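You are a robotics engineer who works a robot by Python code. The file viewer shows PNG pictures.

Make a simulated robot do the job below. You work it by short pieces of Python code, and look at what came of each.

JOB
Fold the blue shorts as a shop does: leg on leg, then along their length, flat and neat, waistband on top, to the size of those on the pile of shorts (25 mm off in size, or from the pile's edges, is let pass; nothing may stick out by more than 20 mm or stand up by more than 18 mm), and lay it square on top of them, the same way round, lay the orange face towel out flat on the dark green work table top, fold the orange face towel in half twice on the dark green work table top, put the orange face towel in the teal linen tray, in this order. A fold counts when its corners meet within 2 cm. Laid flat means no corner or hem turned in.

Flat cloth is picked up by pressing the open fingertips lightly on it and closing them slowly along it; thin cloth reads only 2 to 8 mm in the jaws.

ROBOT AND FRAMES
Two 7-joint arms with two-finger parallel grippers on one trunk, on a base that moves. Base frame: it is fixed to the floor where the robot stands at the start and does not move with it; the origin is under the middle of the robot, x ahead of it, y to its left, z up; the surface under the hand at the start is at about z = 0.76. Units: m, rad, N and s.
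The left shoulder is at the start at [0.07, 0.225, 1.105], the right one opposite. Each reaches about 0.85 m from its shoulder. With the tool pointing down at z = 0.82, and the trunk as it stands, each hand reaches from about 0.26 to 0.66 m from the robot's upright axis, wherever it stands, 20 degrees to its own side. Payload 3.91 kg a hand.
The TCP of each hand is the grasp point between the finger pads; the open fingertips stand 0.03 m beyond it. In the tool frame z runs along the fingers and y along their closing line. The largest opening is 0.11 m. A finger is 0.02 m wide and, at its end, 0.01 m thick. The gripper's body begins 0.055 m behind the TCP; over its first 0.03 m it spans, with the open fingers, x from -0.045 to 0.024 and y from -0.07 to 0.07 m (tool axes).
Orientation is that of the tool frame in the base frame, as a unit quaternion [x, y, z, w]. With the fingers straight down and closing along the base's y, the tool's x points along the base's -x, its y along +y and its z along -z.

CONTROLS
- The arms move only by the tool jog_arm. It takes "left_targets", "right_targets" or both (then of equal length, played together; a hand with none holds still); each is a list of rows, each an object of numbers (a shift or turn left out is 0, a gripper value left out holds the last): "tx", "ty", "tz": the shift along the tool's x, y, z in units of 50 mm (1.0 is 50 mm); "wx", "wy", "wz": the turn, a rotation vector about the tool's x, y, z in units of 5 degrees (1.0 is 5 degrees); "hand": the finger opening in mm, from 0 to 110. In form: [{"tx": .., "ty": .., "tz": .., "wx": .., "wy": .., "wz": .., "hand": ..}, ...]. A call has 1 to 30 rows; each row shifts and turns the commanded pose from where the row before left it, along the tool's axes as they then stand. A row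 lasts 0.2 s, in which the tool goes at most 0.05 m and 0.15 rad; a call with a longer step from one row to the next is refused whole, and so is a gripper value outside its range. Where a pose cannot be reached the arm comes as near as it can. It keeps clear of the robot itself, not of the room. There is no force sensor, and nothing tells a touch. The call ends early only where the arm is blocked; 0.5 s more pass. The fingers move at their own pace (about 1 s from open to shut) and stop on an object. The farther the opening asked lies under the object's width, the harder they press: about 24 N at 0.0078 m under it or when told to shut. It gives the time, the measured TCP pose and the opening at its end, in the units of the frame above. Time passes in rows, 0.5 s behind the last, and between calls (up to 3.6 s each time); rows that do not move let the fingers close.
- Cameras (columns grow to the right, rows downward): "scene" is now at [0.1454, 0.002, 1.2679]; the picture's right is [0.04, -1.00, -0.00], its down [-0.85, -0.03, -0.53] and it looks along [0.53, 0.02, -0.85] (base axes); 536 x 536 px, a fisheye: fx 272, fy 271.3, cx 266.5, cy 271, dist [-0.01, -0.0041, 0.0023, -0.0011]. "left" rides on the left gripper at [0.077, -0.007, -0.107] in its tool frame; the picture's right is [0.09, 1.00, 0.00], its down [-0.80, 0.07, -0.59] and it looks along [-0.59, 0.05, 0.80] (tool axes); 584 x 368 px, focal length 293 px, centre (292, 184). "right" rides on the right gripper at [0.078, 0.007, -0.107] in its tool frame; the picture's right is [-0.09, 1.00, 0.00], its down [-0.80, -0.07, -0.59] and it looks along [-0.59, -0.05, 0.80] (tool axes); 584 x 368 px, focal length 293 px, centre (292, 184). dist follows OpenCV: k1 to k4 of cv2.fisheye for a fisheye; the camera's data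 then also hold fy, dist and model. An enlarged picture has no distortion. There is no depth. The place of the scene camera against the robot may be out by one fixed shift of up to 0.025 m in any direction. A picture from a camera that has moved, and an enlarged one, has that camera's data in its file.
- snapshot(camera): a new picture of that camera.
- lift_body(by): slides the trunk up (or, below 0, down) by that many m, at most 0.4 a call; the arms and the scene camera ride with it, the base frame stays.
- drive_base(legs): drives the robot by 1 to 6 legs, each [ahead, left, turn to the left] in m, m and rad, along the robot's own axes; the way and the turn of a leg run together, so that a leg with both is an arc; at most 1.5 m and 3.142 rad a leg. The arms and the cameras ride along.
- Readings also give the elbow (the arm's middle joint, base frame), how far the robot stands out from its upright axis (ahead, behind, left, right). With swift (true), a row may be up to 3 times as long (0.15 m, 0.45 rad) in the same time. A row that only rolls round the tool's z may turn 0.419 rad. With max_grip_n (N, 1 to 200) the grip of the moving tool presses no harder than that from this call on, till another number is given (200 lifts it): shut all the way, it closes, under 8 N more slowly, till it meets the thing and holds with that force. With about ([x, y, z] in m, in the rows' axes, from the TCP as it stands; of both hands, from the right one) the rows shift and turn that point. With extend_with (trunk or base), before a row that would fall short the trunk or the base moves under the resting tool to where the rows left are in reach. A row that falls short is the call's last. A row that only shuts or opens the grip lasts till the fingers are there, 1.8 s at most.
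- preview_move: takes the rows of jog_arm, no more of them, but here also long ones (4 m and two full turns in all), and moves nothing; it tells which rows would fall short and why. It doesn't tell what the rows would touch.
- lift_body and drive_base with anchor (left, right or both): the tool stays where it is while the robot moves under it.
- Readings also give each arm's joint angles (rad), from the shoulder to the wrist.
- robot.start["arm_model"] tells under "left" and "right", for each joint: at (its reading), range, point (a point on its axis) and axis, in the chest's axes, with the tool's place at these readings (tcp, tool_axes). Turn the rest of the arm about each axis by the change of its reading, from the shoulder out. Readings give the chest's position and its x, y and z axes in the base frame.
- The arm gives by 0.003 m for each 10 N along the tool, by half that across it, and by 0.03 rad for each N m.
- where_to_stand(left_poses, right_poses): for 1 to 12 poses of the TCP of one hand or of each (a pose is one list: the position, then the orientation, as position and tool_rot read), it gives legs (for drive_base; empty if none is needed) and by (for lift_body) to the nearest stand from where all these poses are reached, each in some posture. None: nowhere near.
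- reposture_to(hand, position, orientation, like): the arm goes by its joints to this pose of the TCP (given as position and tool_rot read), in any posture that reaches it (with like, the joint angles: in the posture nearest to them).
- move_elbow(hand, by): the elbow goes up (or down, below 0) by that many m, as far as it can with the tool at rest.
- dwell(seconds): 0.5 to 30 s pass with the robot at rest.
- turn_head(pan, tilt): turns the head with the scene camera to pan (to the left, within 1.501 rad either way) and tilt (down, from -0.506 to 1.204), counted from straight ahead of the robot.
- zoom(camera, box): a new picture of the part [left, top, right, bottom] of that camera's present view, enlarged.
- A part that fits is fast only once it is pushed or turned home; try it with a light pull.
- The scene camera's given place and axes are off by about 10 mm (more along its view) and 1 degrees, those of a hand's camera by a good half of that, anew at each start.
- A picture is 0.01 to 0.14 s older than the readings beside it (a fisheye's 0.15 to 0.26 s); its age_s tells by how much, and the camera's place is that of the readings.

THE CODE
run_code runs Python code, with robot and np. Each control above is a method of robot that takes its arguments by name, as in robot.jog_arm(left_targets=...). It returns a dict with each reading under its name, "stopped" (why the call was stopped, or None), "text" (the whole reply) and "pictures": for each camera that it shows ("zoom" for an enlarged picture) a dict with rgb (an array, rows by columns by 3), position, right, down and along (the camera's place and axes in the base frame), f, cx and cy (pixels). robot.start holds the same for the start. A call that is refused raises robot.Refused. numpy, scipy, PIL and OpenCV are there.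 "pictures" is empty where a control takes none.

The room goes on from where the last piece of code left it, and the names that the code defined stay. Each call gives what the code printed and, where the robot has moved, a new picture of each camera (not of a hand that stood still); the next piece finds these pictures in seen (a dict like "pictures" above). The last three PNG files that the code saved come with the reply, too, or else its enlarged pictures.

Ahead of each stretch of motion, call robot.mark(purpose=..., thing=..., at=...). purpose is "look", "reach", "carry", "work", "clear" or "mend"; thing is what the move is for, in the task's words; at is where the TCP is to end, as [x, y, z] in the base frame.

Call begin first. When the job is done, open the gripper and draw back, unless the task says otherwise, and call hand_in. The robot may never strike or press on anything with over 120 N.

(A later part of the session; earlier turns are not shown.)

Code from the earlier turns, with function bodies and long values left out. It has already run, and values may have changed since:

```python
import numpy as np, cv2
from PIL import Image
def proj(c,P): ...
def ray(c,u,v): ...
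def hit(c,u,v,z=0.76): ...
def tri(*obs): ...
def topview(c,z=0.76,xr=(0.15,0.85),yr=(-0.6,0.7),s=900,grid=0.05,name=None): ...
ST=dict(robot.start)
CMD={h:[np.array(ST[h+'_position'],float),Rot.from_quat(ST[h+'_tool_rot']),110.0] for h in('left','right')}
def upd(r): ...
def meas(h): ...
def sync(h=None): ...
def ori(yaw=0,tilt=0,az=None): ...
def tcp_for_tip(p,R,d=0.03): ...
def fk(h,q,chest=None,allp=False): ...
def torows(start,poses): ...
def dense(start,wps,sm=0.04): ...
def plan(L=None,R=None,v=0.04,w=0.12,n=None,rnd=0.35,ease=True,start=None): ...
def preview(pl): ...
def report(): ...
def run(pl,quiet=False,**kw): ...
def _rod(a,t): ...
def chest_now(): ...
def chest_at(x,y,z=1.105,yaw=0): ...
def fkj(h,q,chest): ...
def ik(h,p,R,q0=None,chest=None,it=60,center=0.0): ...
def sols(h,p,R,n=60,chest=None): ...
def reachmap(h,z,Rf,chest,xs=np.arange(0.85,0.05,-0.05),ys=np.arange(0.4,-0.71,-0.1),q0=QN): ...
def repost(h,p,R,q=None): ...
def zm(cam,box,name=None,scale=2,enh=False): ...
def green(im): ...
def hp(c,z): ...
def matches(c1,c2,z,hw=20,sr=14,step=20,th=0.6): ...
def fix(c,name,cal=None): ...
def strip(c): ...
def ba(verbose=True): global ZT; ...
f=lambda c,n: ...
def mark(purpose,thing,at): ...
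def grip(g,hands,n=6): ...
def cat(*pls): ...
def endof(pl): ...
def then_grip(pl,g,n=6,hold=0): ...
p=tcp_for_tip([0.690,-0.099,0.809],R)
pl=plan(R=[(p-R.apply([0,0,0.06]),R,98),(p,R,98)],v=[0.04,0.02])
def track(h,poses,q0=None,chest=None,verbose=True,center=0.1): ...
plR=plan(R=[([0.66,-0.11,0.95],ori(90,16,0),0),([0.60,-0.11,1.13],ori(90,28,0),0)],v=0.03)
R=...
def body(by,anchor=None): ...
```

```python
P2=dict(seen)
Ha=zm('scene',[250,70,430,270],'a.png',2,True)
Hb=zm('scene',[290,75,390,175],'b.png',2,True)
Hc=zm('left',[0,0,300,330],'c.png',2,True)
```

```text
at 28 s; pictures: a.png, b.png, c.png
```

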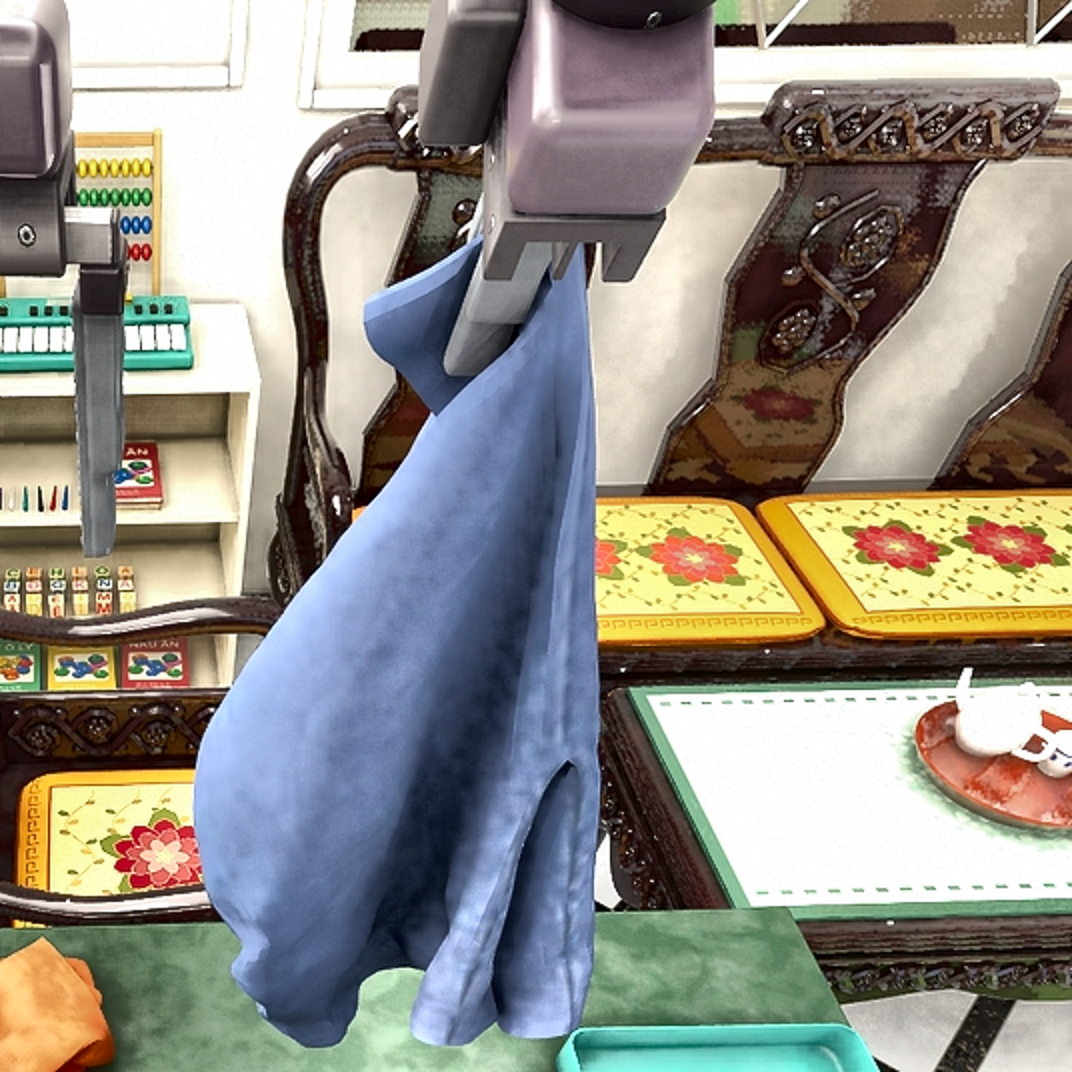

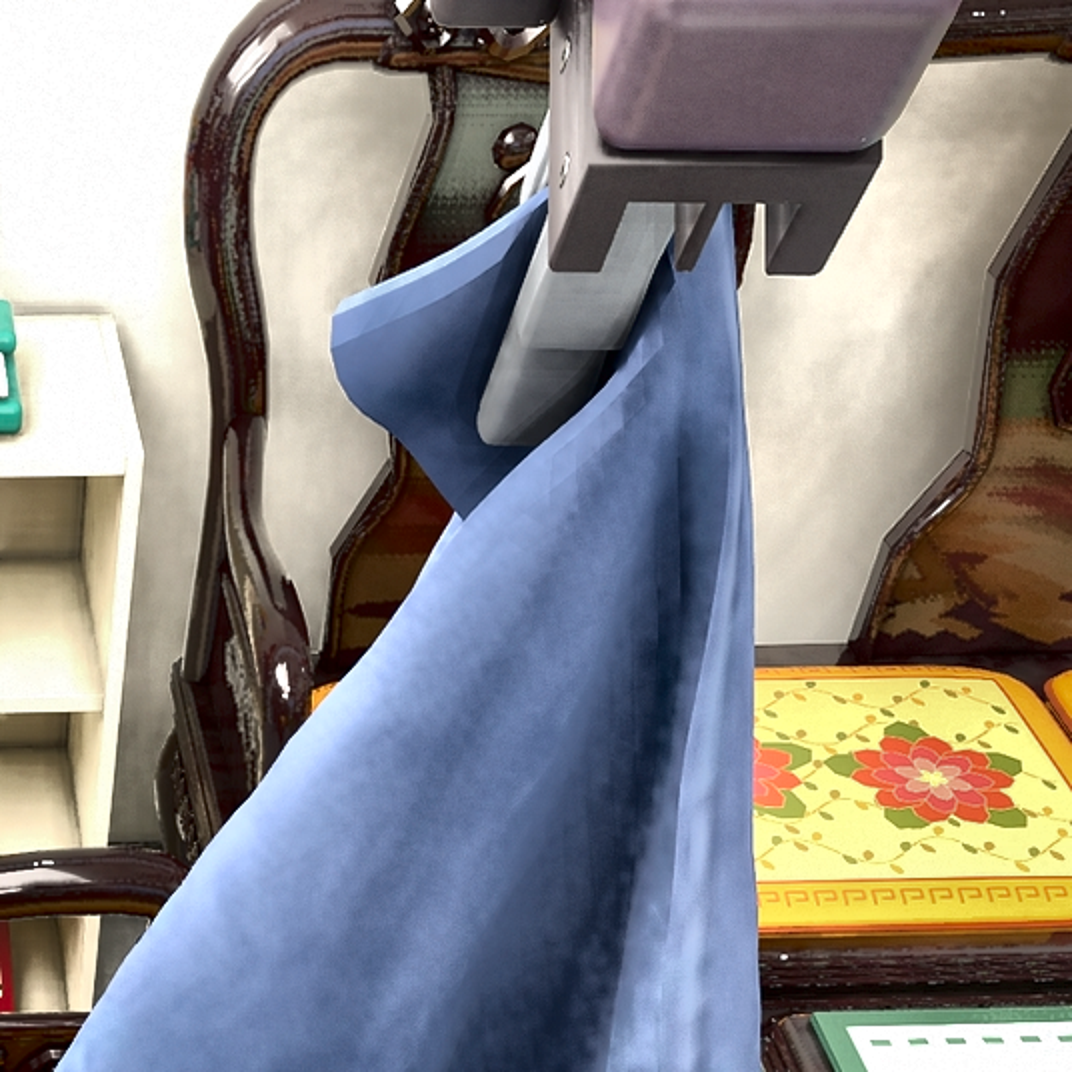

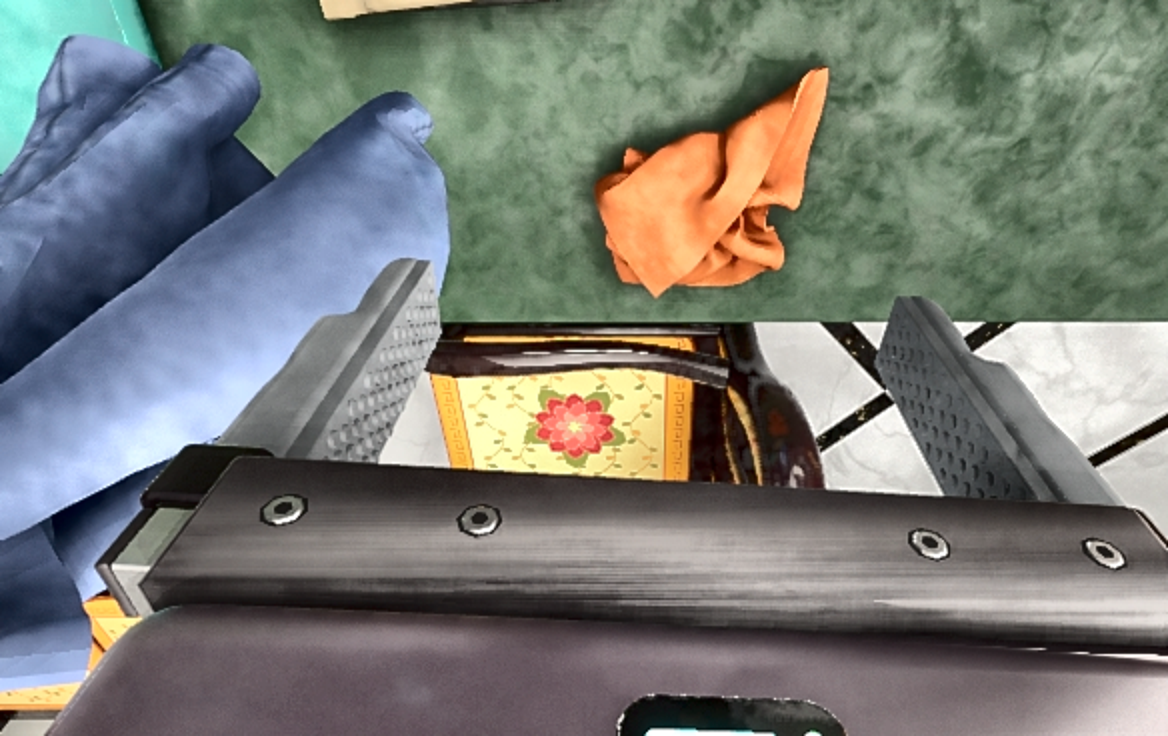

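```python
ha,hc=fix(Ha,'scene'),fix(Hc,'left')
print(tri((ha,160,522),(hc,200,47)),tri((ha,222,521),(hc,104,23)),tri((ha,275,517),(hc,40,19)))
print('waist edge top',hit(ha,183,155,1.36),hit(ha,183,155,1.34))
pl=plan(R=[([0.57,-0.07,1.41],ori(180,28,0),0)],L=[([0.42,0.20,1.17],ori(-50,80,-50),110)],v=0.03,w=0.09)
track('right',pl['right']);track('left',pl['left']);preview(pl)
```

```text
(array([ 0.5414, -0.1009,  0.9492]), array([0.0123, 0.0123])) (array([ 0.5054, -0.1777,  1.0182]), array([0.0004, 0.0004])) (array([ 0.5039, -0.2391,  1.0348]), array([0.0018, 0.0018]))
waist edge top [ 0.61911792 -0.06730421  1.36      ] [ 0.67620335 -0.07631976  1.34      ]
right end q [ 2.54  0.25 -2.05  1.42 -1.29  0.51 -0.44] bad [] 0
left end q [ 1.09  1.76 -1.73  2.35  0.22  0.3   1.13] bad [] 0
19 rows: every row is in reach
at 28 s; pictures: scene
```

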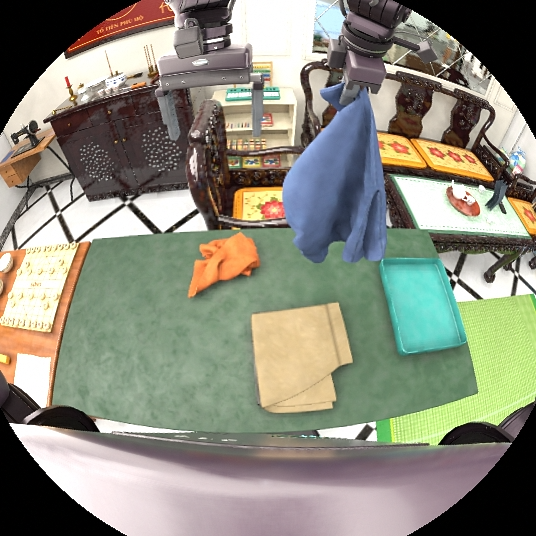

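```python
pl=plan(R=[([0.57,-0.08,1.38],ori(180,25,0),0)],L=[([0.44,0.22,1.17],ori(-50,80,-50),110)],v=0.03,w=0.09)
mark('reach','blue shorts',[0.44,0.22,1.17])
r=run(pl)
```

```text
left [0.4372 0.2215 1.1717] err [-2.8  1.5  1.7] rot err 0.2 open 0.1098 q [ 1.73  1.82 -2.23  2.28  0.03  0.36  1.11]
right [ 0.5696 -0.0808  1.3828] err [-0.4 -0.8  2.8] rot err 0.3 open 0.0063 q [ 2.59  0.24 -2.19  1.5  -1.15  0.59 -0.36]
t 33.3 base [-0.0007, 0.0016, -0.0] chest [0.0046, 0.0017, 1.3576]
at 34 s; pictures: scene, right, left
```

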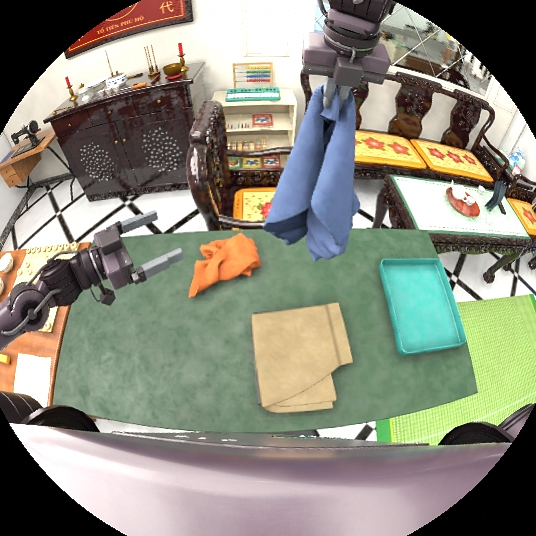

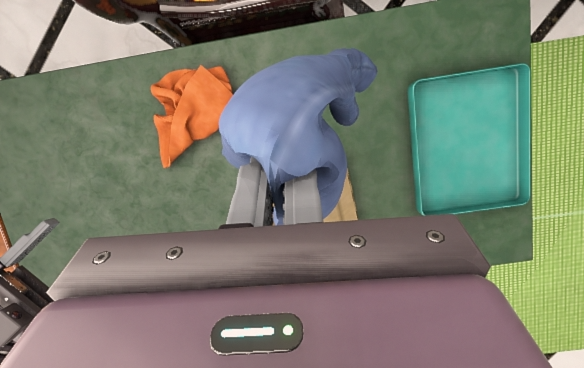

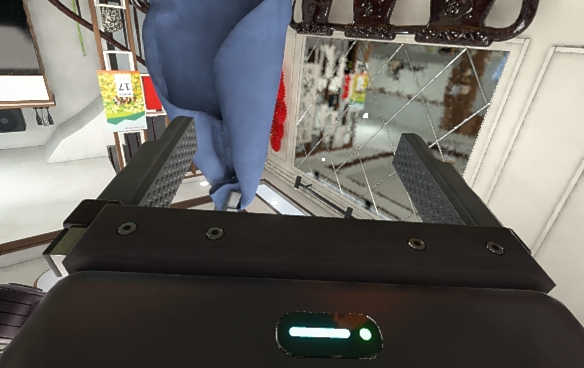

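```python
P3=dict(seen)
Ha=zm('scene',[225,75,415,270],'a.png',2,True)
Hb=zm('scene',[255,160,365,270],'b.png',2,True)
Hc=zm('left',[110,0,330,215],None)
im=Hc['rgb'][::-1,::-1]
lab=cv2.cvtColor(np.ascontiguousarray(im),cv2.COLOR_RGB2LAB);lab[...,0]=cv2.createCLAHE(3.0,(4,4)).apply(lab[...,0])
Image.fromarray(cv2.cvtColor(lab,cv2.COLOR_LAB2RGB)).resize((1460,920),Image.BICUBIC).save('c.png')
```

```text
at 35 s; pictures: a.png, b.png, c.png
```

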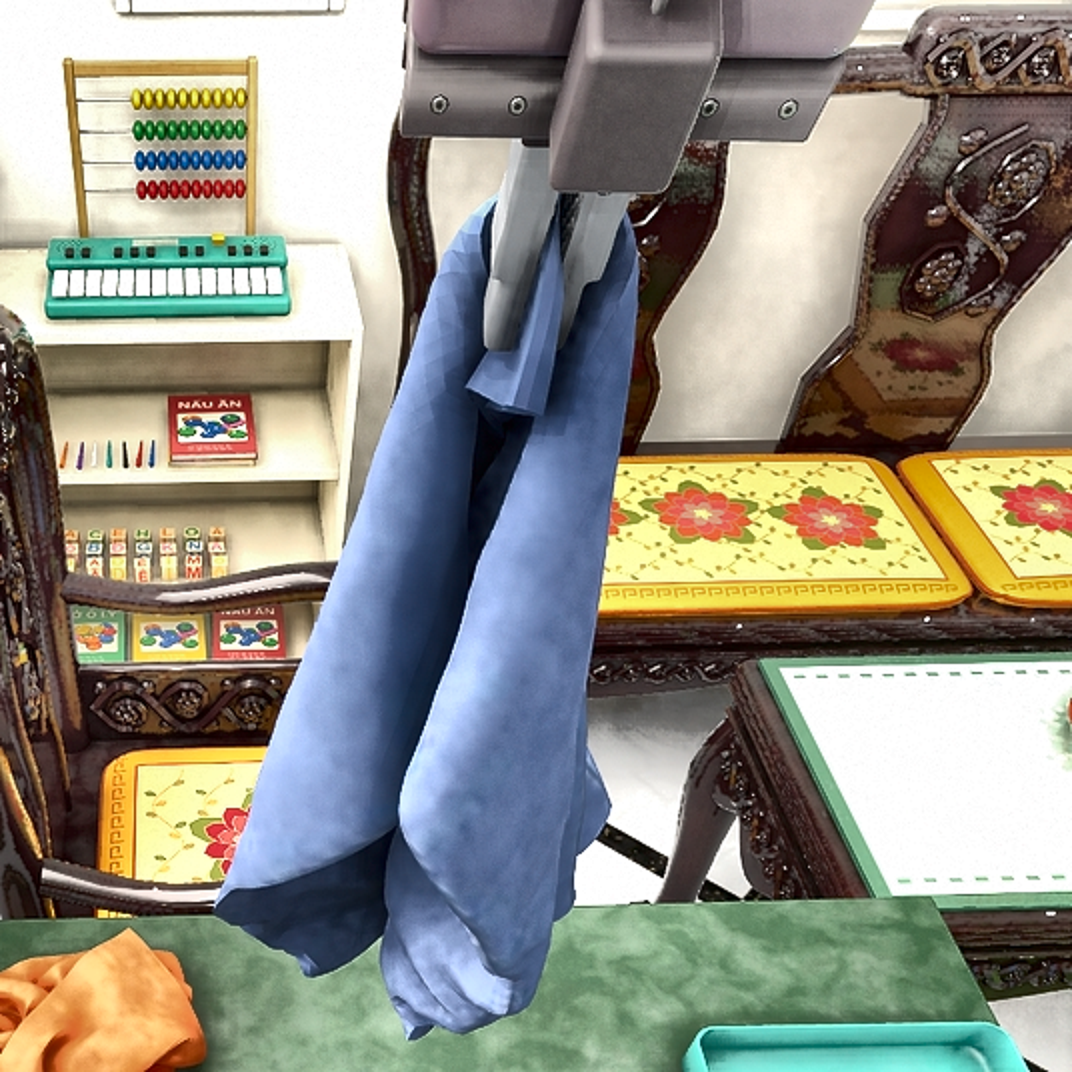

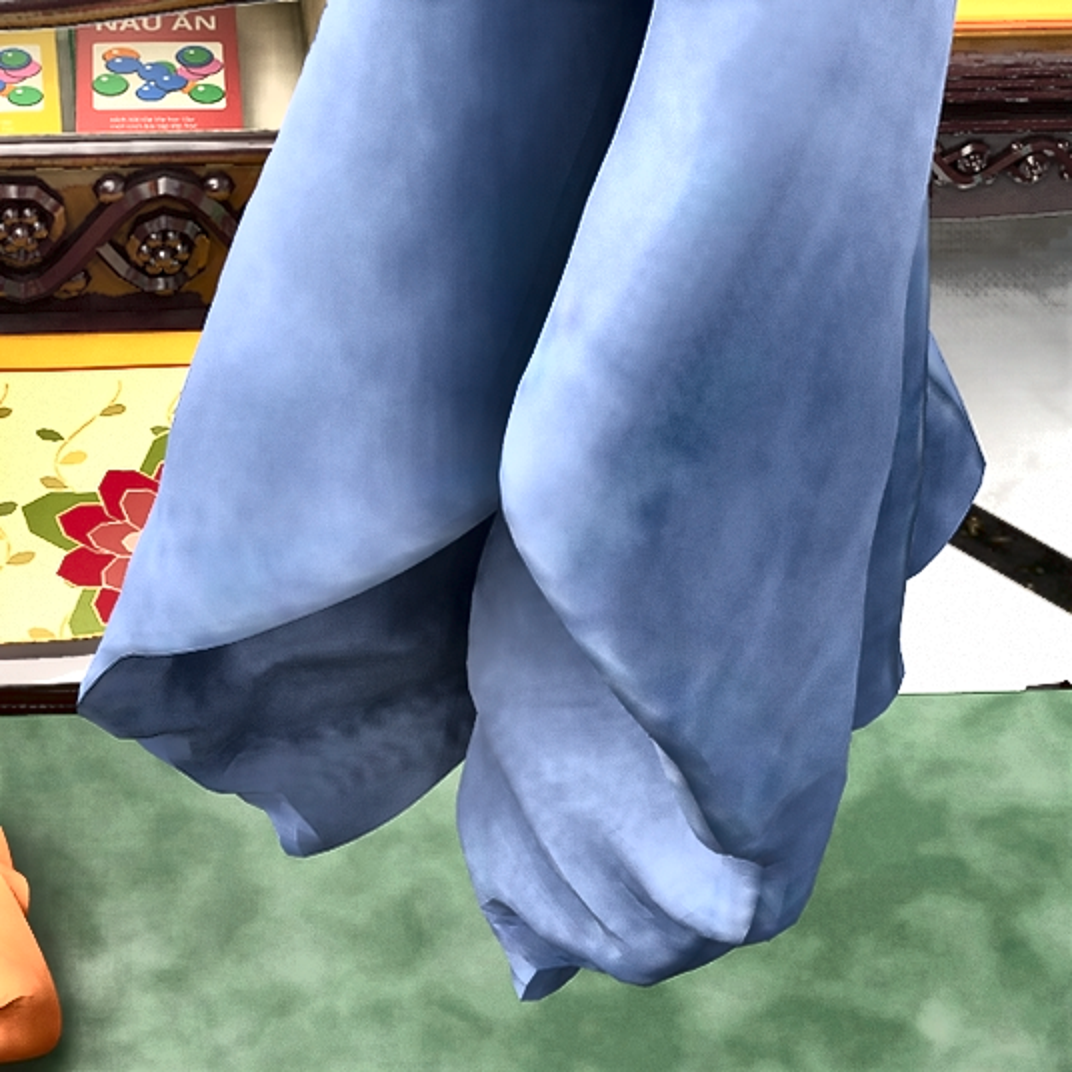

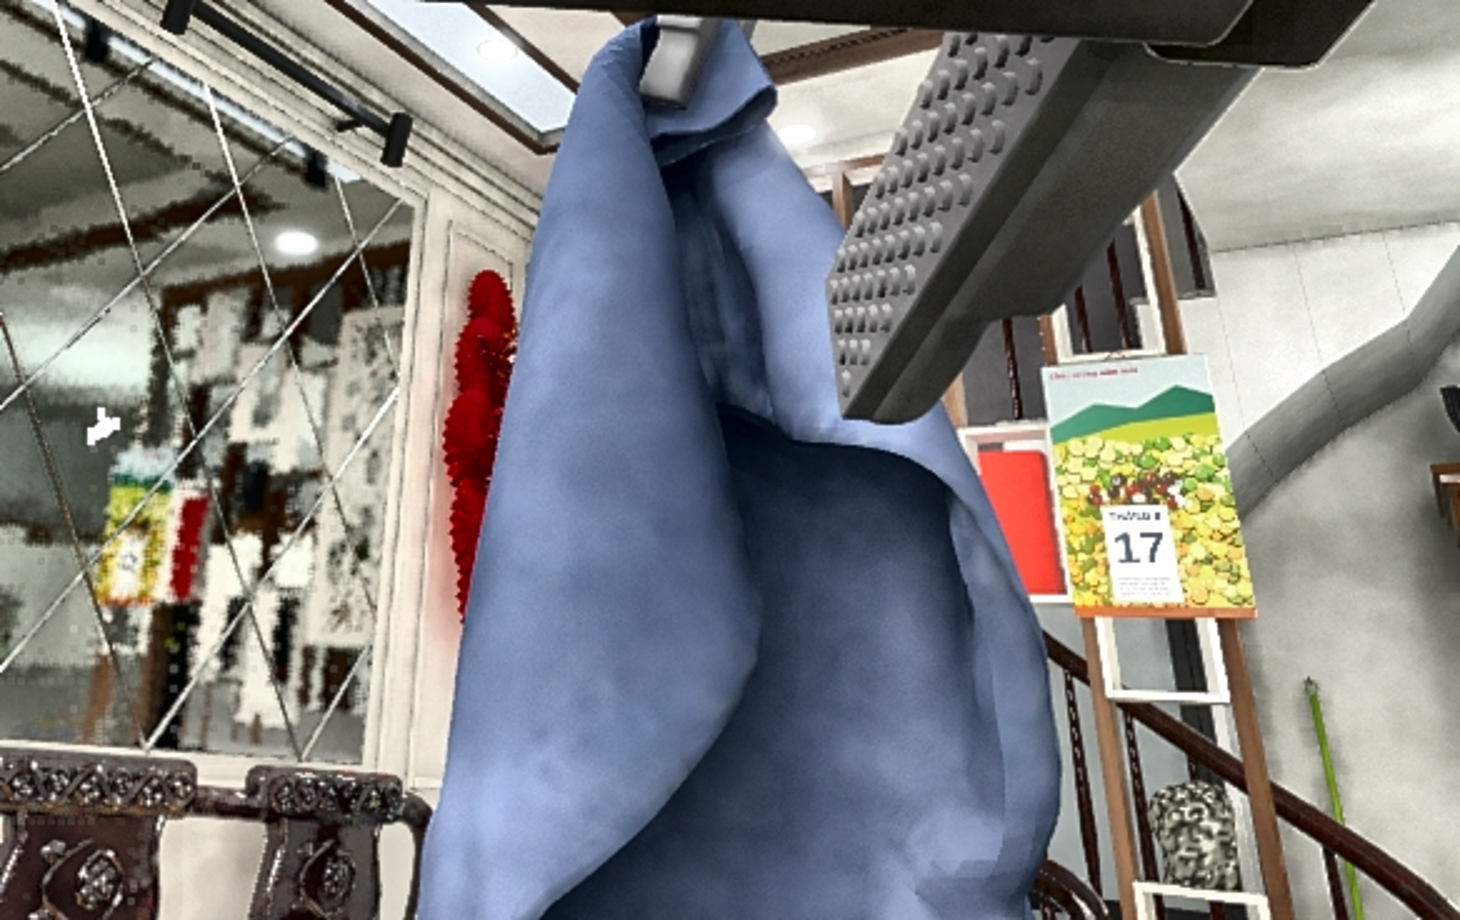

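```python
Hd=zm('right',[205,40,395,200],'a.png',2,True)
hb=fix(Hb,'scene');tip=CMD['right'][0]+CMD['right'][1].apply([0,0,0.01])
for z in(0.84,0.87,0.9,0.93,0.96,1.0):
    p=hit(hb,150,427,z);p2=hit(hb,262,500,z);print(z,p.round(3),np.linalg.norm(p-tip).round(3),proj(fix(Hd,'right'),p).round(0)*2,'|',p2.round(3),np.linalg.norm(p2-tip).round(3),proj(fix(Hd,'right'),p2).round(0)*2)
```

```text
0.84 [ 0.684 -0.043  0.84 ] 0.543 [458. 224.] | [ 0.624 -0.121  0.84 ] 0.535 [626. 338.]
0.87 [ 0.661 -0.04   0.87 ] 0.51 [452. 268.] | [ 0.603 -0.115  0.87 ] 0.503 [620. 380.]
0.9 [ 0.638 -0.038  0.9  ] 0.477 [446. 314.] | [ 0.583 -0.109  0.9  ] 0.472 [614. 426.]
0.93 [ 0.615 -0.036  0.93 ] 0.445 [440. 366.] | [ 0.562 -0.104  0.93 ] 0.442 [606. 476.]
0.96 [ 0.592 -0.034  0.96 ] 0.414 [432. 422.] | [ 0.542 -0.098  0.96 ] 0.413 [598. 530.]
1.0 [ 0.561 -0.031  1.   ] 0.374 [422. 504.] | [ 0.514 -0.091  1.   ] 0.376 [586. 610.]
at 35 s; pictures: a.png
```

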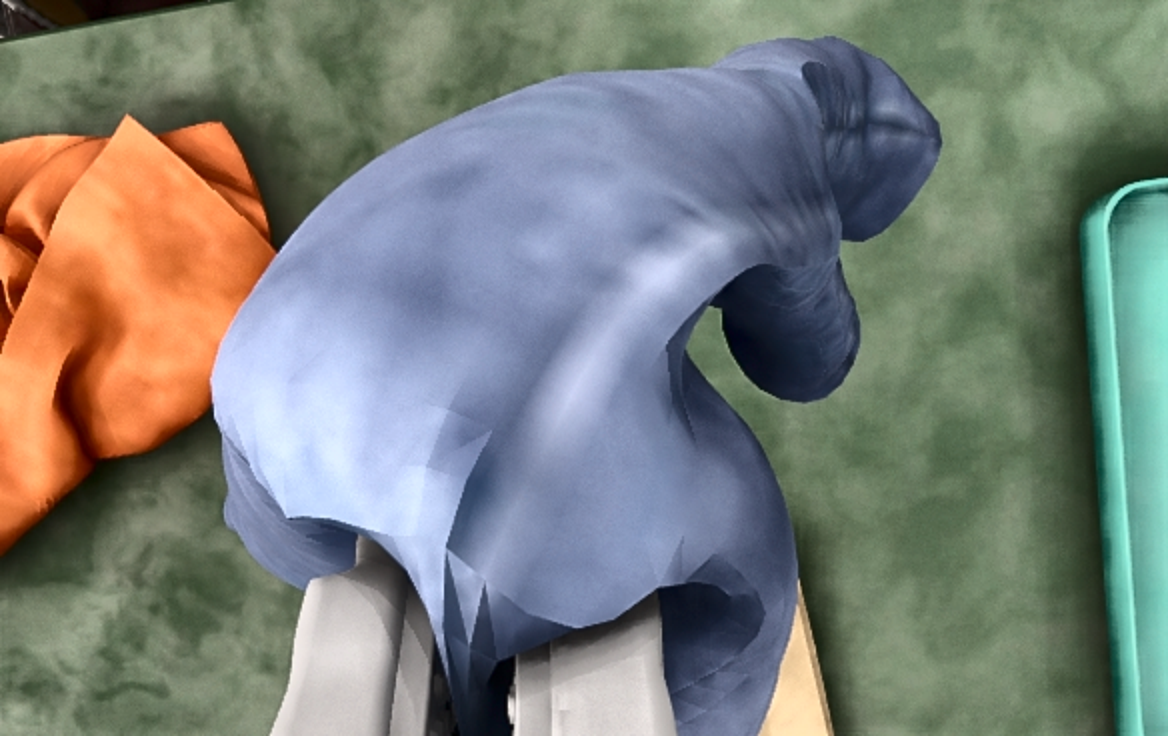

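```python
R=ori(-62,83,-62);c=np.array([0.612,-0.036,0.945]);p=c-R.apply([0,0,0.125])
pl=plan(L=[(p,R,80)],v=0.04);track('left',pl['left']);track('left',[(c,R,0)],q0=track('left',pl['left'],verbose=False)[0]);r=preview(pl)
if 'every row' in r['text']:
    mark('reach','blue shorts',p);run(pl)
```

```text
left end q [ 0.8   0.75 -1.61  1.32  0.33  0.53  1.04] bad [] 0
left end q [ 0.82  0.35 -1.55  0.94  0.24  0.52  1.02] bad [] 0
8 rows: every row is in reach
left [0.5509 0.0745 0.9612] err [-2.9  1.   1. ] rot err 0.4 open 0.0846 q [ 1.03  0.72 -2.03  1.33  0.66  0.43  1.28]
right [ 0.5712 -0.08    1.3828] err [1.2 0.  2.8] rot err 0.3 open 0.0063 q [ 2.6   0.24 -2.19  1.5  -1.15  0.6  -0.36]
t 37.6 base [-0.0007, 0.0016, -0.0] chest [0.0061, 0.0002, 1.3525]
at 38 s; pictures: scene, left
```

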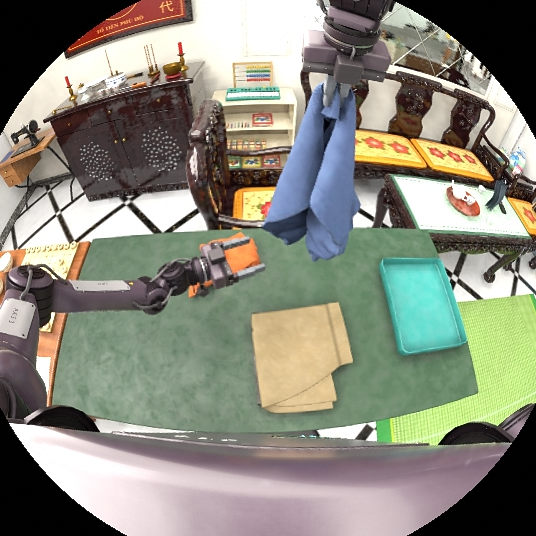

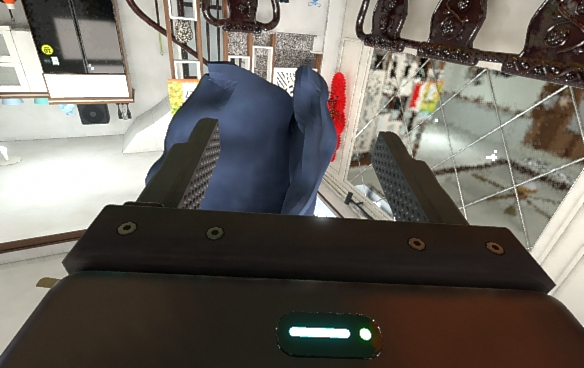

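```python
def zmr(cam,box,name,scale=2,enh=True,gam=0.7):
    z=robot.zoom(camera=cam,box=[int(b) for b in box])['pictures']['zoom']
    im=(255*(z['rgb']/255.)**gam).astype(np.uint8)
    if enh:
        lab=cv2.cvtColor(np.ascontiguousarray(im),cv2.COLOR_RGB2LAB);lab[...,0]=cv2.createCLAHE(2.5,(4,4)).apply(lab[...,0]);im=cv2.cvtColor(lab,cv2.COLOR_LAB2RGB)
    Image.fromarray(im).resize((int(im.shape[1]*scale),int(im.shape[0]*scale)),Image.BICUBIC).save(name)
    z=fix(z,cam);z['f']*=scale;z['cx']=(z['cx']+0.5)*scale-0.5;z['cy']=(z['cy']+0.5)*scale-0.5
    z['rgb']=np.array(Image.open(name));return z
a=zmr('left',[130,45,400,220],'a.png')
b=zmr('scene',[215,180,355,280],'b.png',gam=1)
for z in(0.9,0.93,0.96,0.99):
    print(z,proj(a,hit(hb,150,427,z)).round(0),proj(a,hit(hb,262,500,z)).round(0))
```

```text
0.9 [868. -87.] [ 453. -129.]
0.93 [750.  85.] [370.  28.]
0.96 [636. 254.] [287. 183.]
0.99 [523. 419.] [205. 338.]
at 38 s; pictures: a.png, b.png
```

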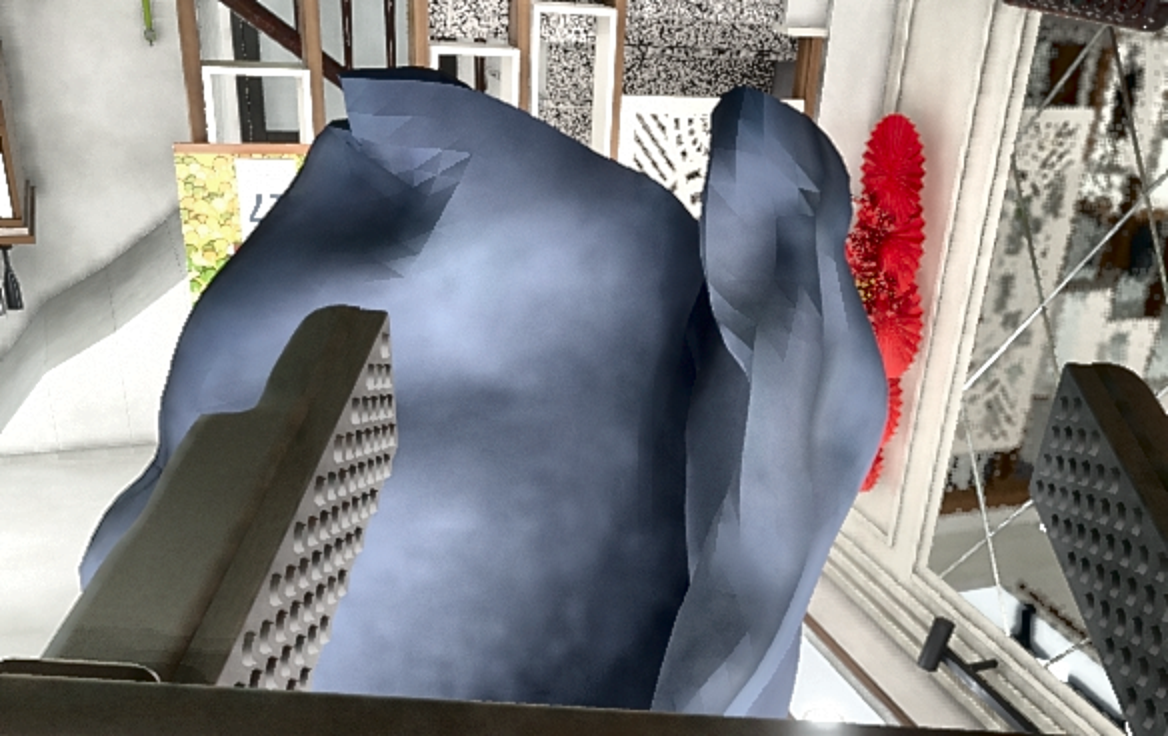

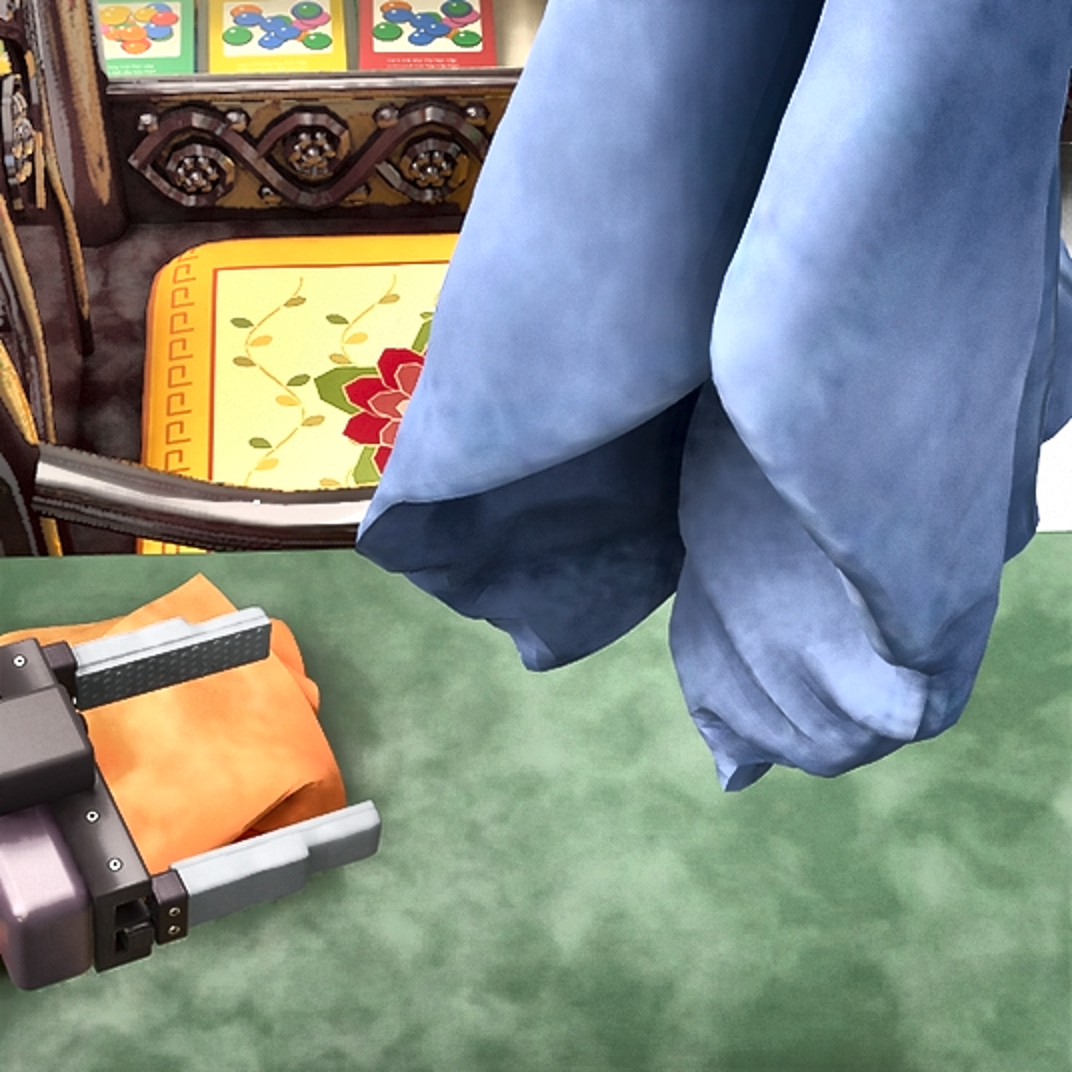

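```python
c,e=tri((a,745,88),(b,540,670));print(c,e,tri((a,748,372),(b,403,574)),tri((a,888,395),(b,357,543)))
R=ori(-62,84,-62);p=c+np.array([0,0,0.017])-R.apply([0,0,0.008])
pl=plan(L=[(p,R,70)],v=0.025);r=preview(pl)
if 'every row' in r['text'] and e.max()<0.005:
    mark('reach','blue shorts',p);run(then_grip(pl,0,5,1))
```

```text
[ 0.6125 -0.0347  0.93  ] [0.0004 0.0004] (array([0.6038, 0.0102, 0.9776]), array([0.0126, 0.0126])) (array([0.6204, 0.0272, 0.9767]), array([0.0115, 0.0115]))
6 rows: every row is in reach
left [ 0.6039 -0.0276  0.9502] err [-4.9  0.1  2.4] rot err 0.3 open 0.0035 q [ 0.96  0.39 -1.92  1.    0.58  0.42  1.32]
right [ 0.5704 -0.082   1.3826] err [ 0.4 -2.   2.6] rot err 0.2 open 0.0063 q [ 2.6   0.24 -2.19  1.5  -1.15  0.6  -0.36]
t 47.3 base [-0.0007, 0.0016, -0.0] chest [0.0059, -0.001, 1.3544]
at 47 s; pictures: scene, left
```

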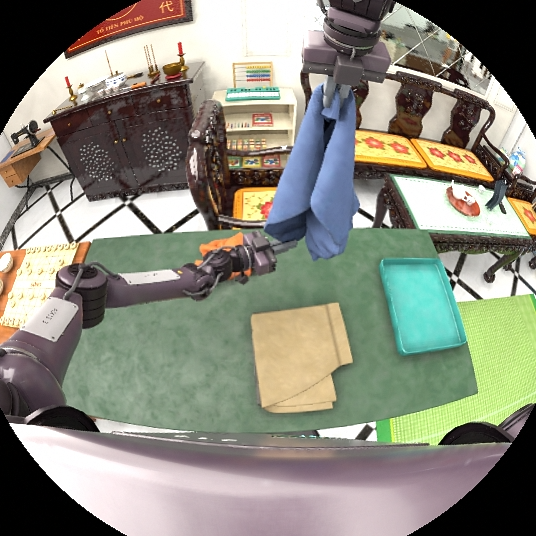

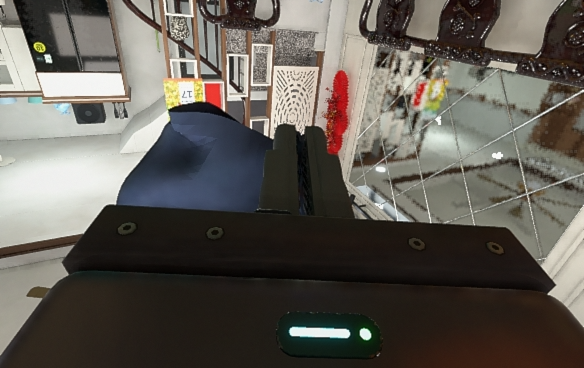

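```python
pl=plan(L=[([0.56,0.15,1.06],ori(-66,72,-55),0),([0.50,0.24,1.28],ori(-72,55,-40),0),([0.49,0.17,1.48],ori(-75,48,-25),0)],
        R=[([0.57,-0.09,1.35],ori(180,27,0),0),([0.56,-0.11,1.28],ori(180,33,10),0),([0.54,-0.09,1.21],ori(180,40,25),0)],v=0.035)
print(max(np.linalg.norm(a[0]-b[0]) for a,b in zip(pl['left'],pl['right'])))
track('left',pl['left']);track('right',pl['right']);r=preview(pl)
if 'every row' in r['text']:
    mark('work','blue shorts',[0.49,0.17,1.48]);run(pl)
```

```text
0.42779735605094055
left end q [ 2.44  0.97 -1.52  1.91 -1.4   0.26  1.38] bad [] 0
right end q [ 1.91  0.81 -1.74  2.04 -1.04 -0.26 -0.36] bad [] 0
21 rows: every row is in reach
left [0.4861 0.1705 1.4816] err [-3.9  0.5  1.6] rot err 0.3 open 0.0039 q [ 2.56  0.98 -1.65  1.94 -1.34  0.32  1.41]
right [ 0.5393 -0.0905  1.2125] err [-0.7 -0.5  2.5] rot err 0.3 open 0.0063 q [ 2.27  0.71 -2.17  2.08 -0.78 -0.15 -0.23]
t 52.0 base [-0.0007, 0.0016, -0.0] chest [0.0043, 0.0001, 1.355]
at 52 s; pictures: scene, right, left
```

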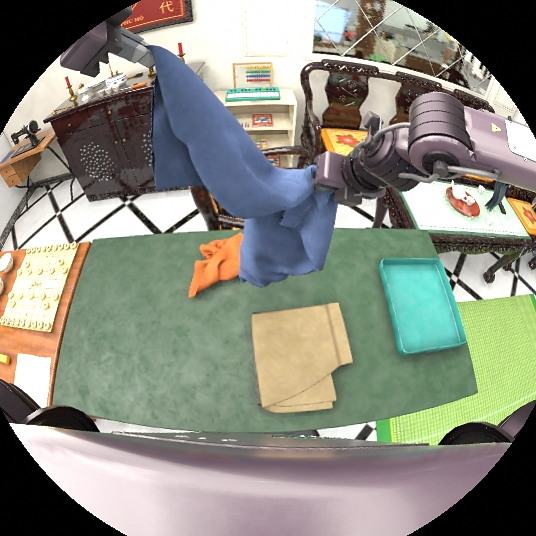

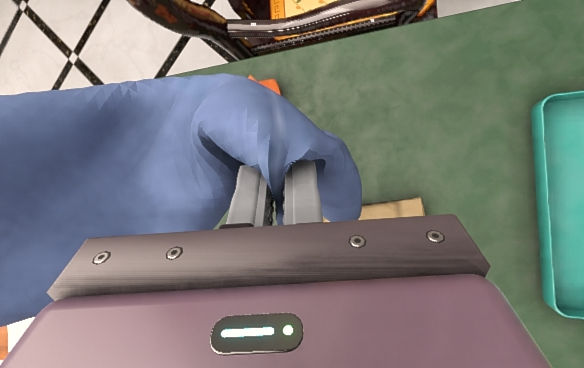

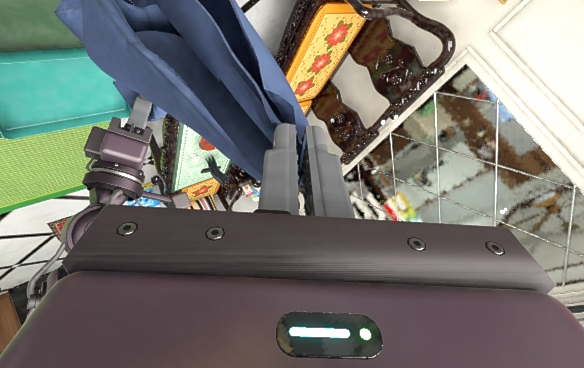

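```python
a=zmr('scene',[120,30,380,295],'a.png',gam=1)
b=zmr('scene',[225,140,355,290],'b.png',gam=0.9)
c=zmr('left',[30,0,350,210],'c.png',gam=0.8)
```

```text
at 58 s; pictures: a.png, b.png, c.png
```

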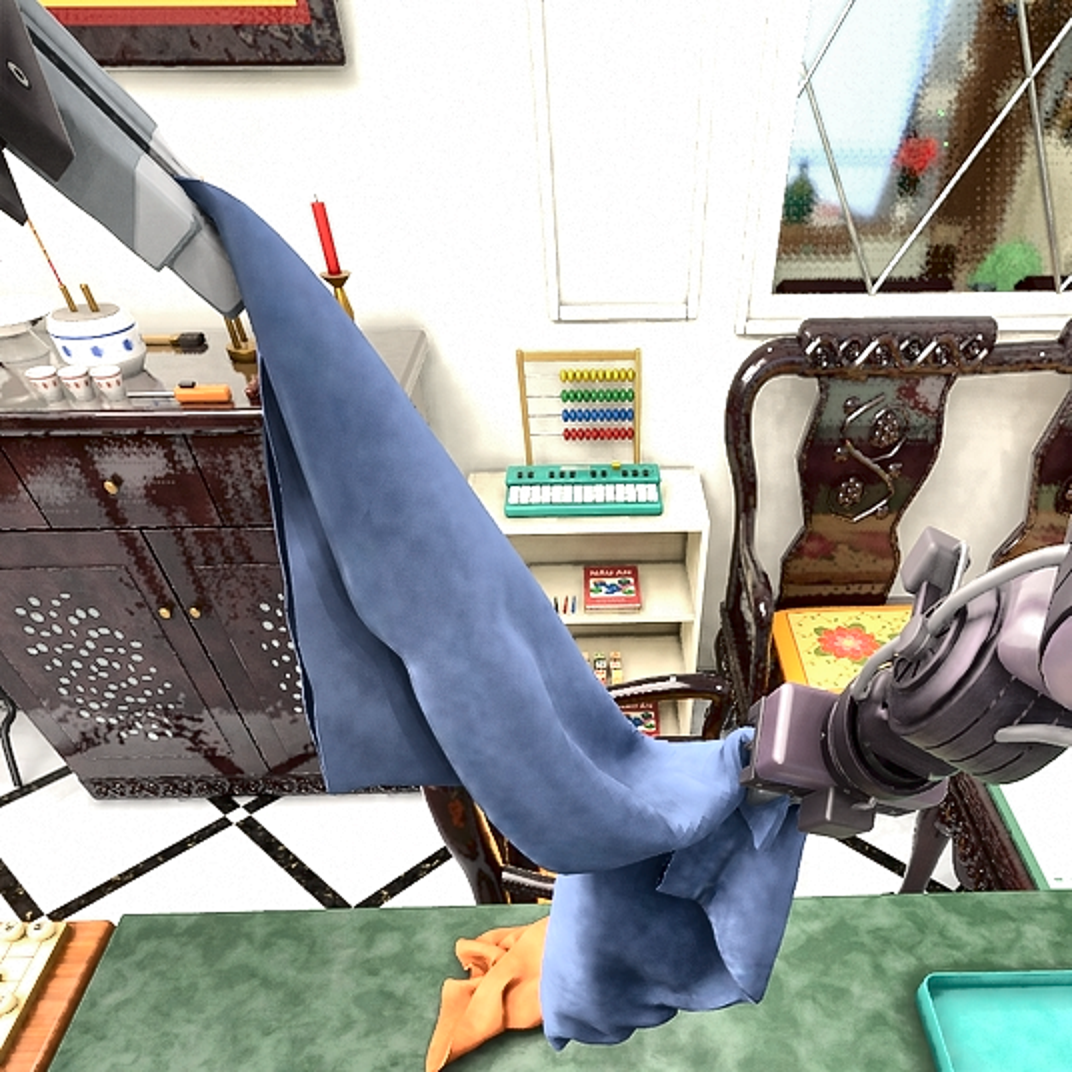

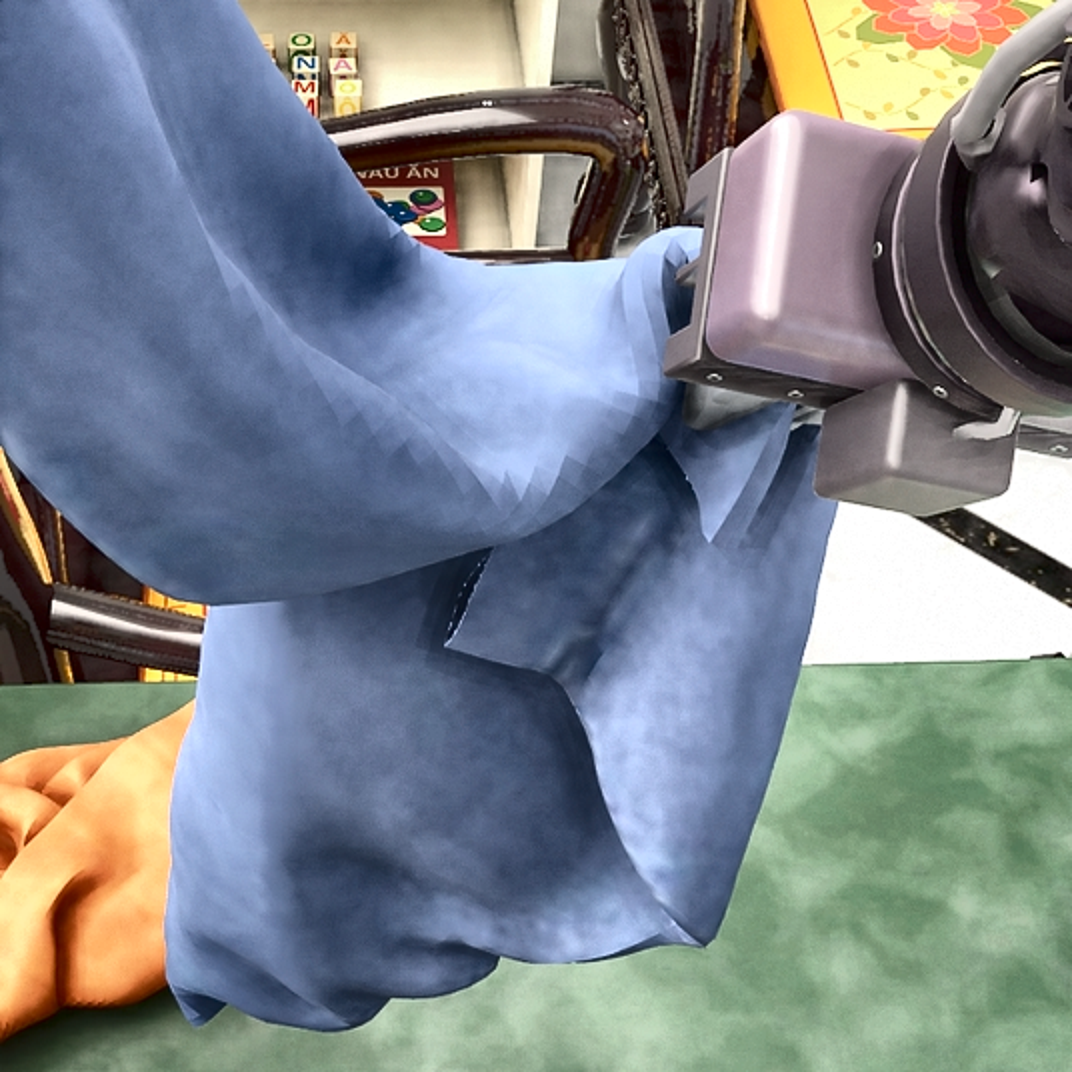

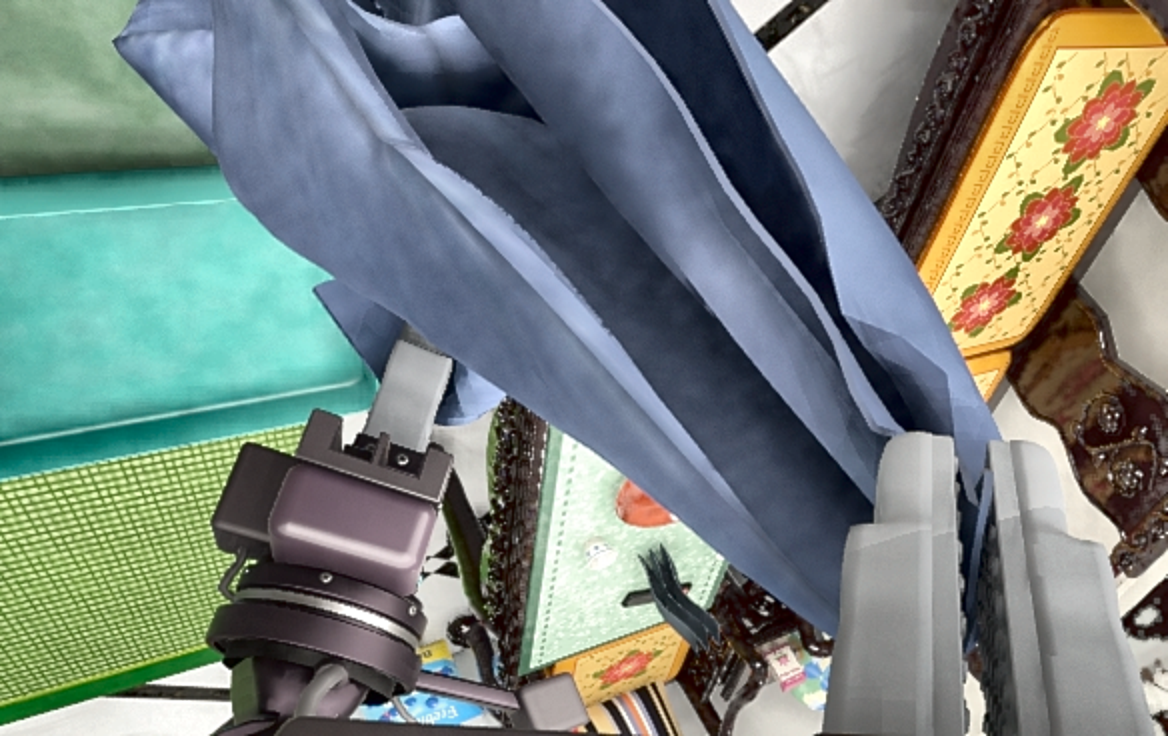

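```python
g=grip(60,['right'],3)
p0,R0_=CMD['right'][:2]
pl=plan(R=[(p0-R0_.apply([0,0,0.06])+[0,-0.03,0.01],ori(165,42,30),80),([0.44,-0.17,1.17],ori(115,60,50),100),([0.42,-0.12,1.04],ori(62,82,62),100)],v=0.04,w=0.14,start=endof(g))
pl=cat(g,pl);track('right',pl['right']);r=preview(pl)
if 'every row' in r['text']:
    mark('reach','blue shorts',[0.42,-0.12,1.04]);run(pl)
```

```text
right end q [ 0.63  1.27 -1.51  1.99  0.28  0.41  0.89] bad [] 0
22 rows: every row is in reach
left [0.4865 0.1703 1.4811] err [-3.5  0.3  1.1] rot err 0.4 open 0.0041 q [ 2.56  0.98 -1.64  1.93 -1.34  0.32  1.4 ]
right [ 0.4211 -0.1193  1.0415] err [1.1 0.7 1.5] rot err 0.1 open 0.0995 q [ 1.23  1.23 -2.22  2.    0.53  0.36  1.  ]
t 65.9 base [-0.0007, 0.0016, -0.0] chest [0.0046, -0.0002, 1.3517]
at 66 s; pictures: scene, right
```

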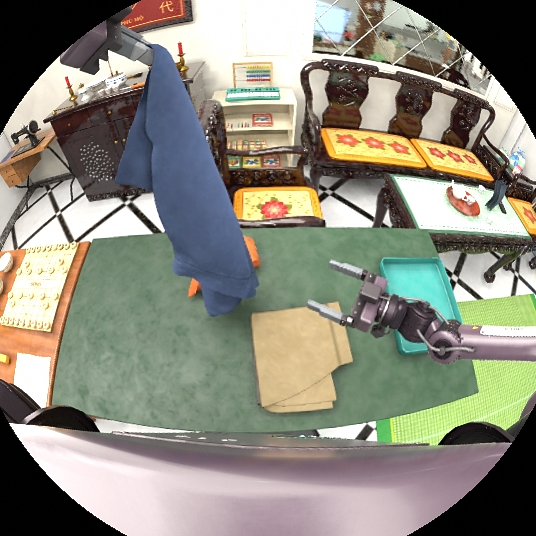

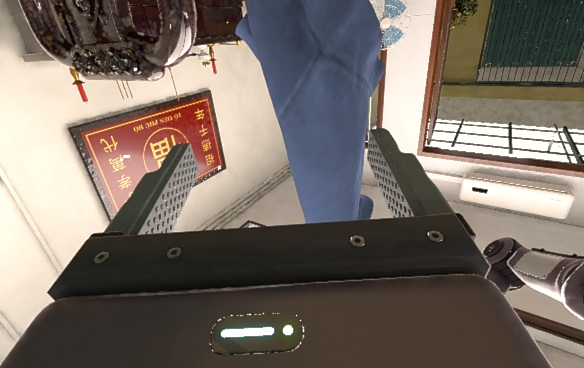

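```python
a=zmr('scene',[75,25,365,325],'a.png',gam=0.9)
b=zmr('scene',[155,205,275,325],'b.png',gam=0.8)
c=zmr('right',[190,0,430,150],'c.png',gam=0.8)
```

```text
at 73 s; pictures: a.png, b.png, c.png
```

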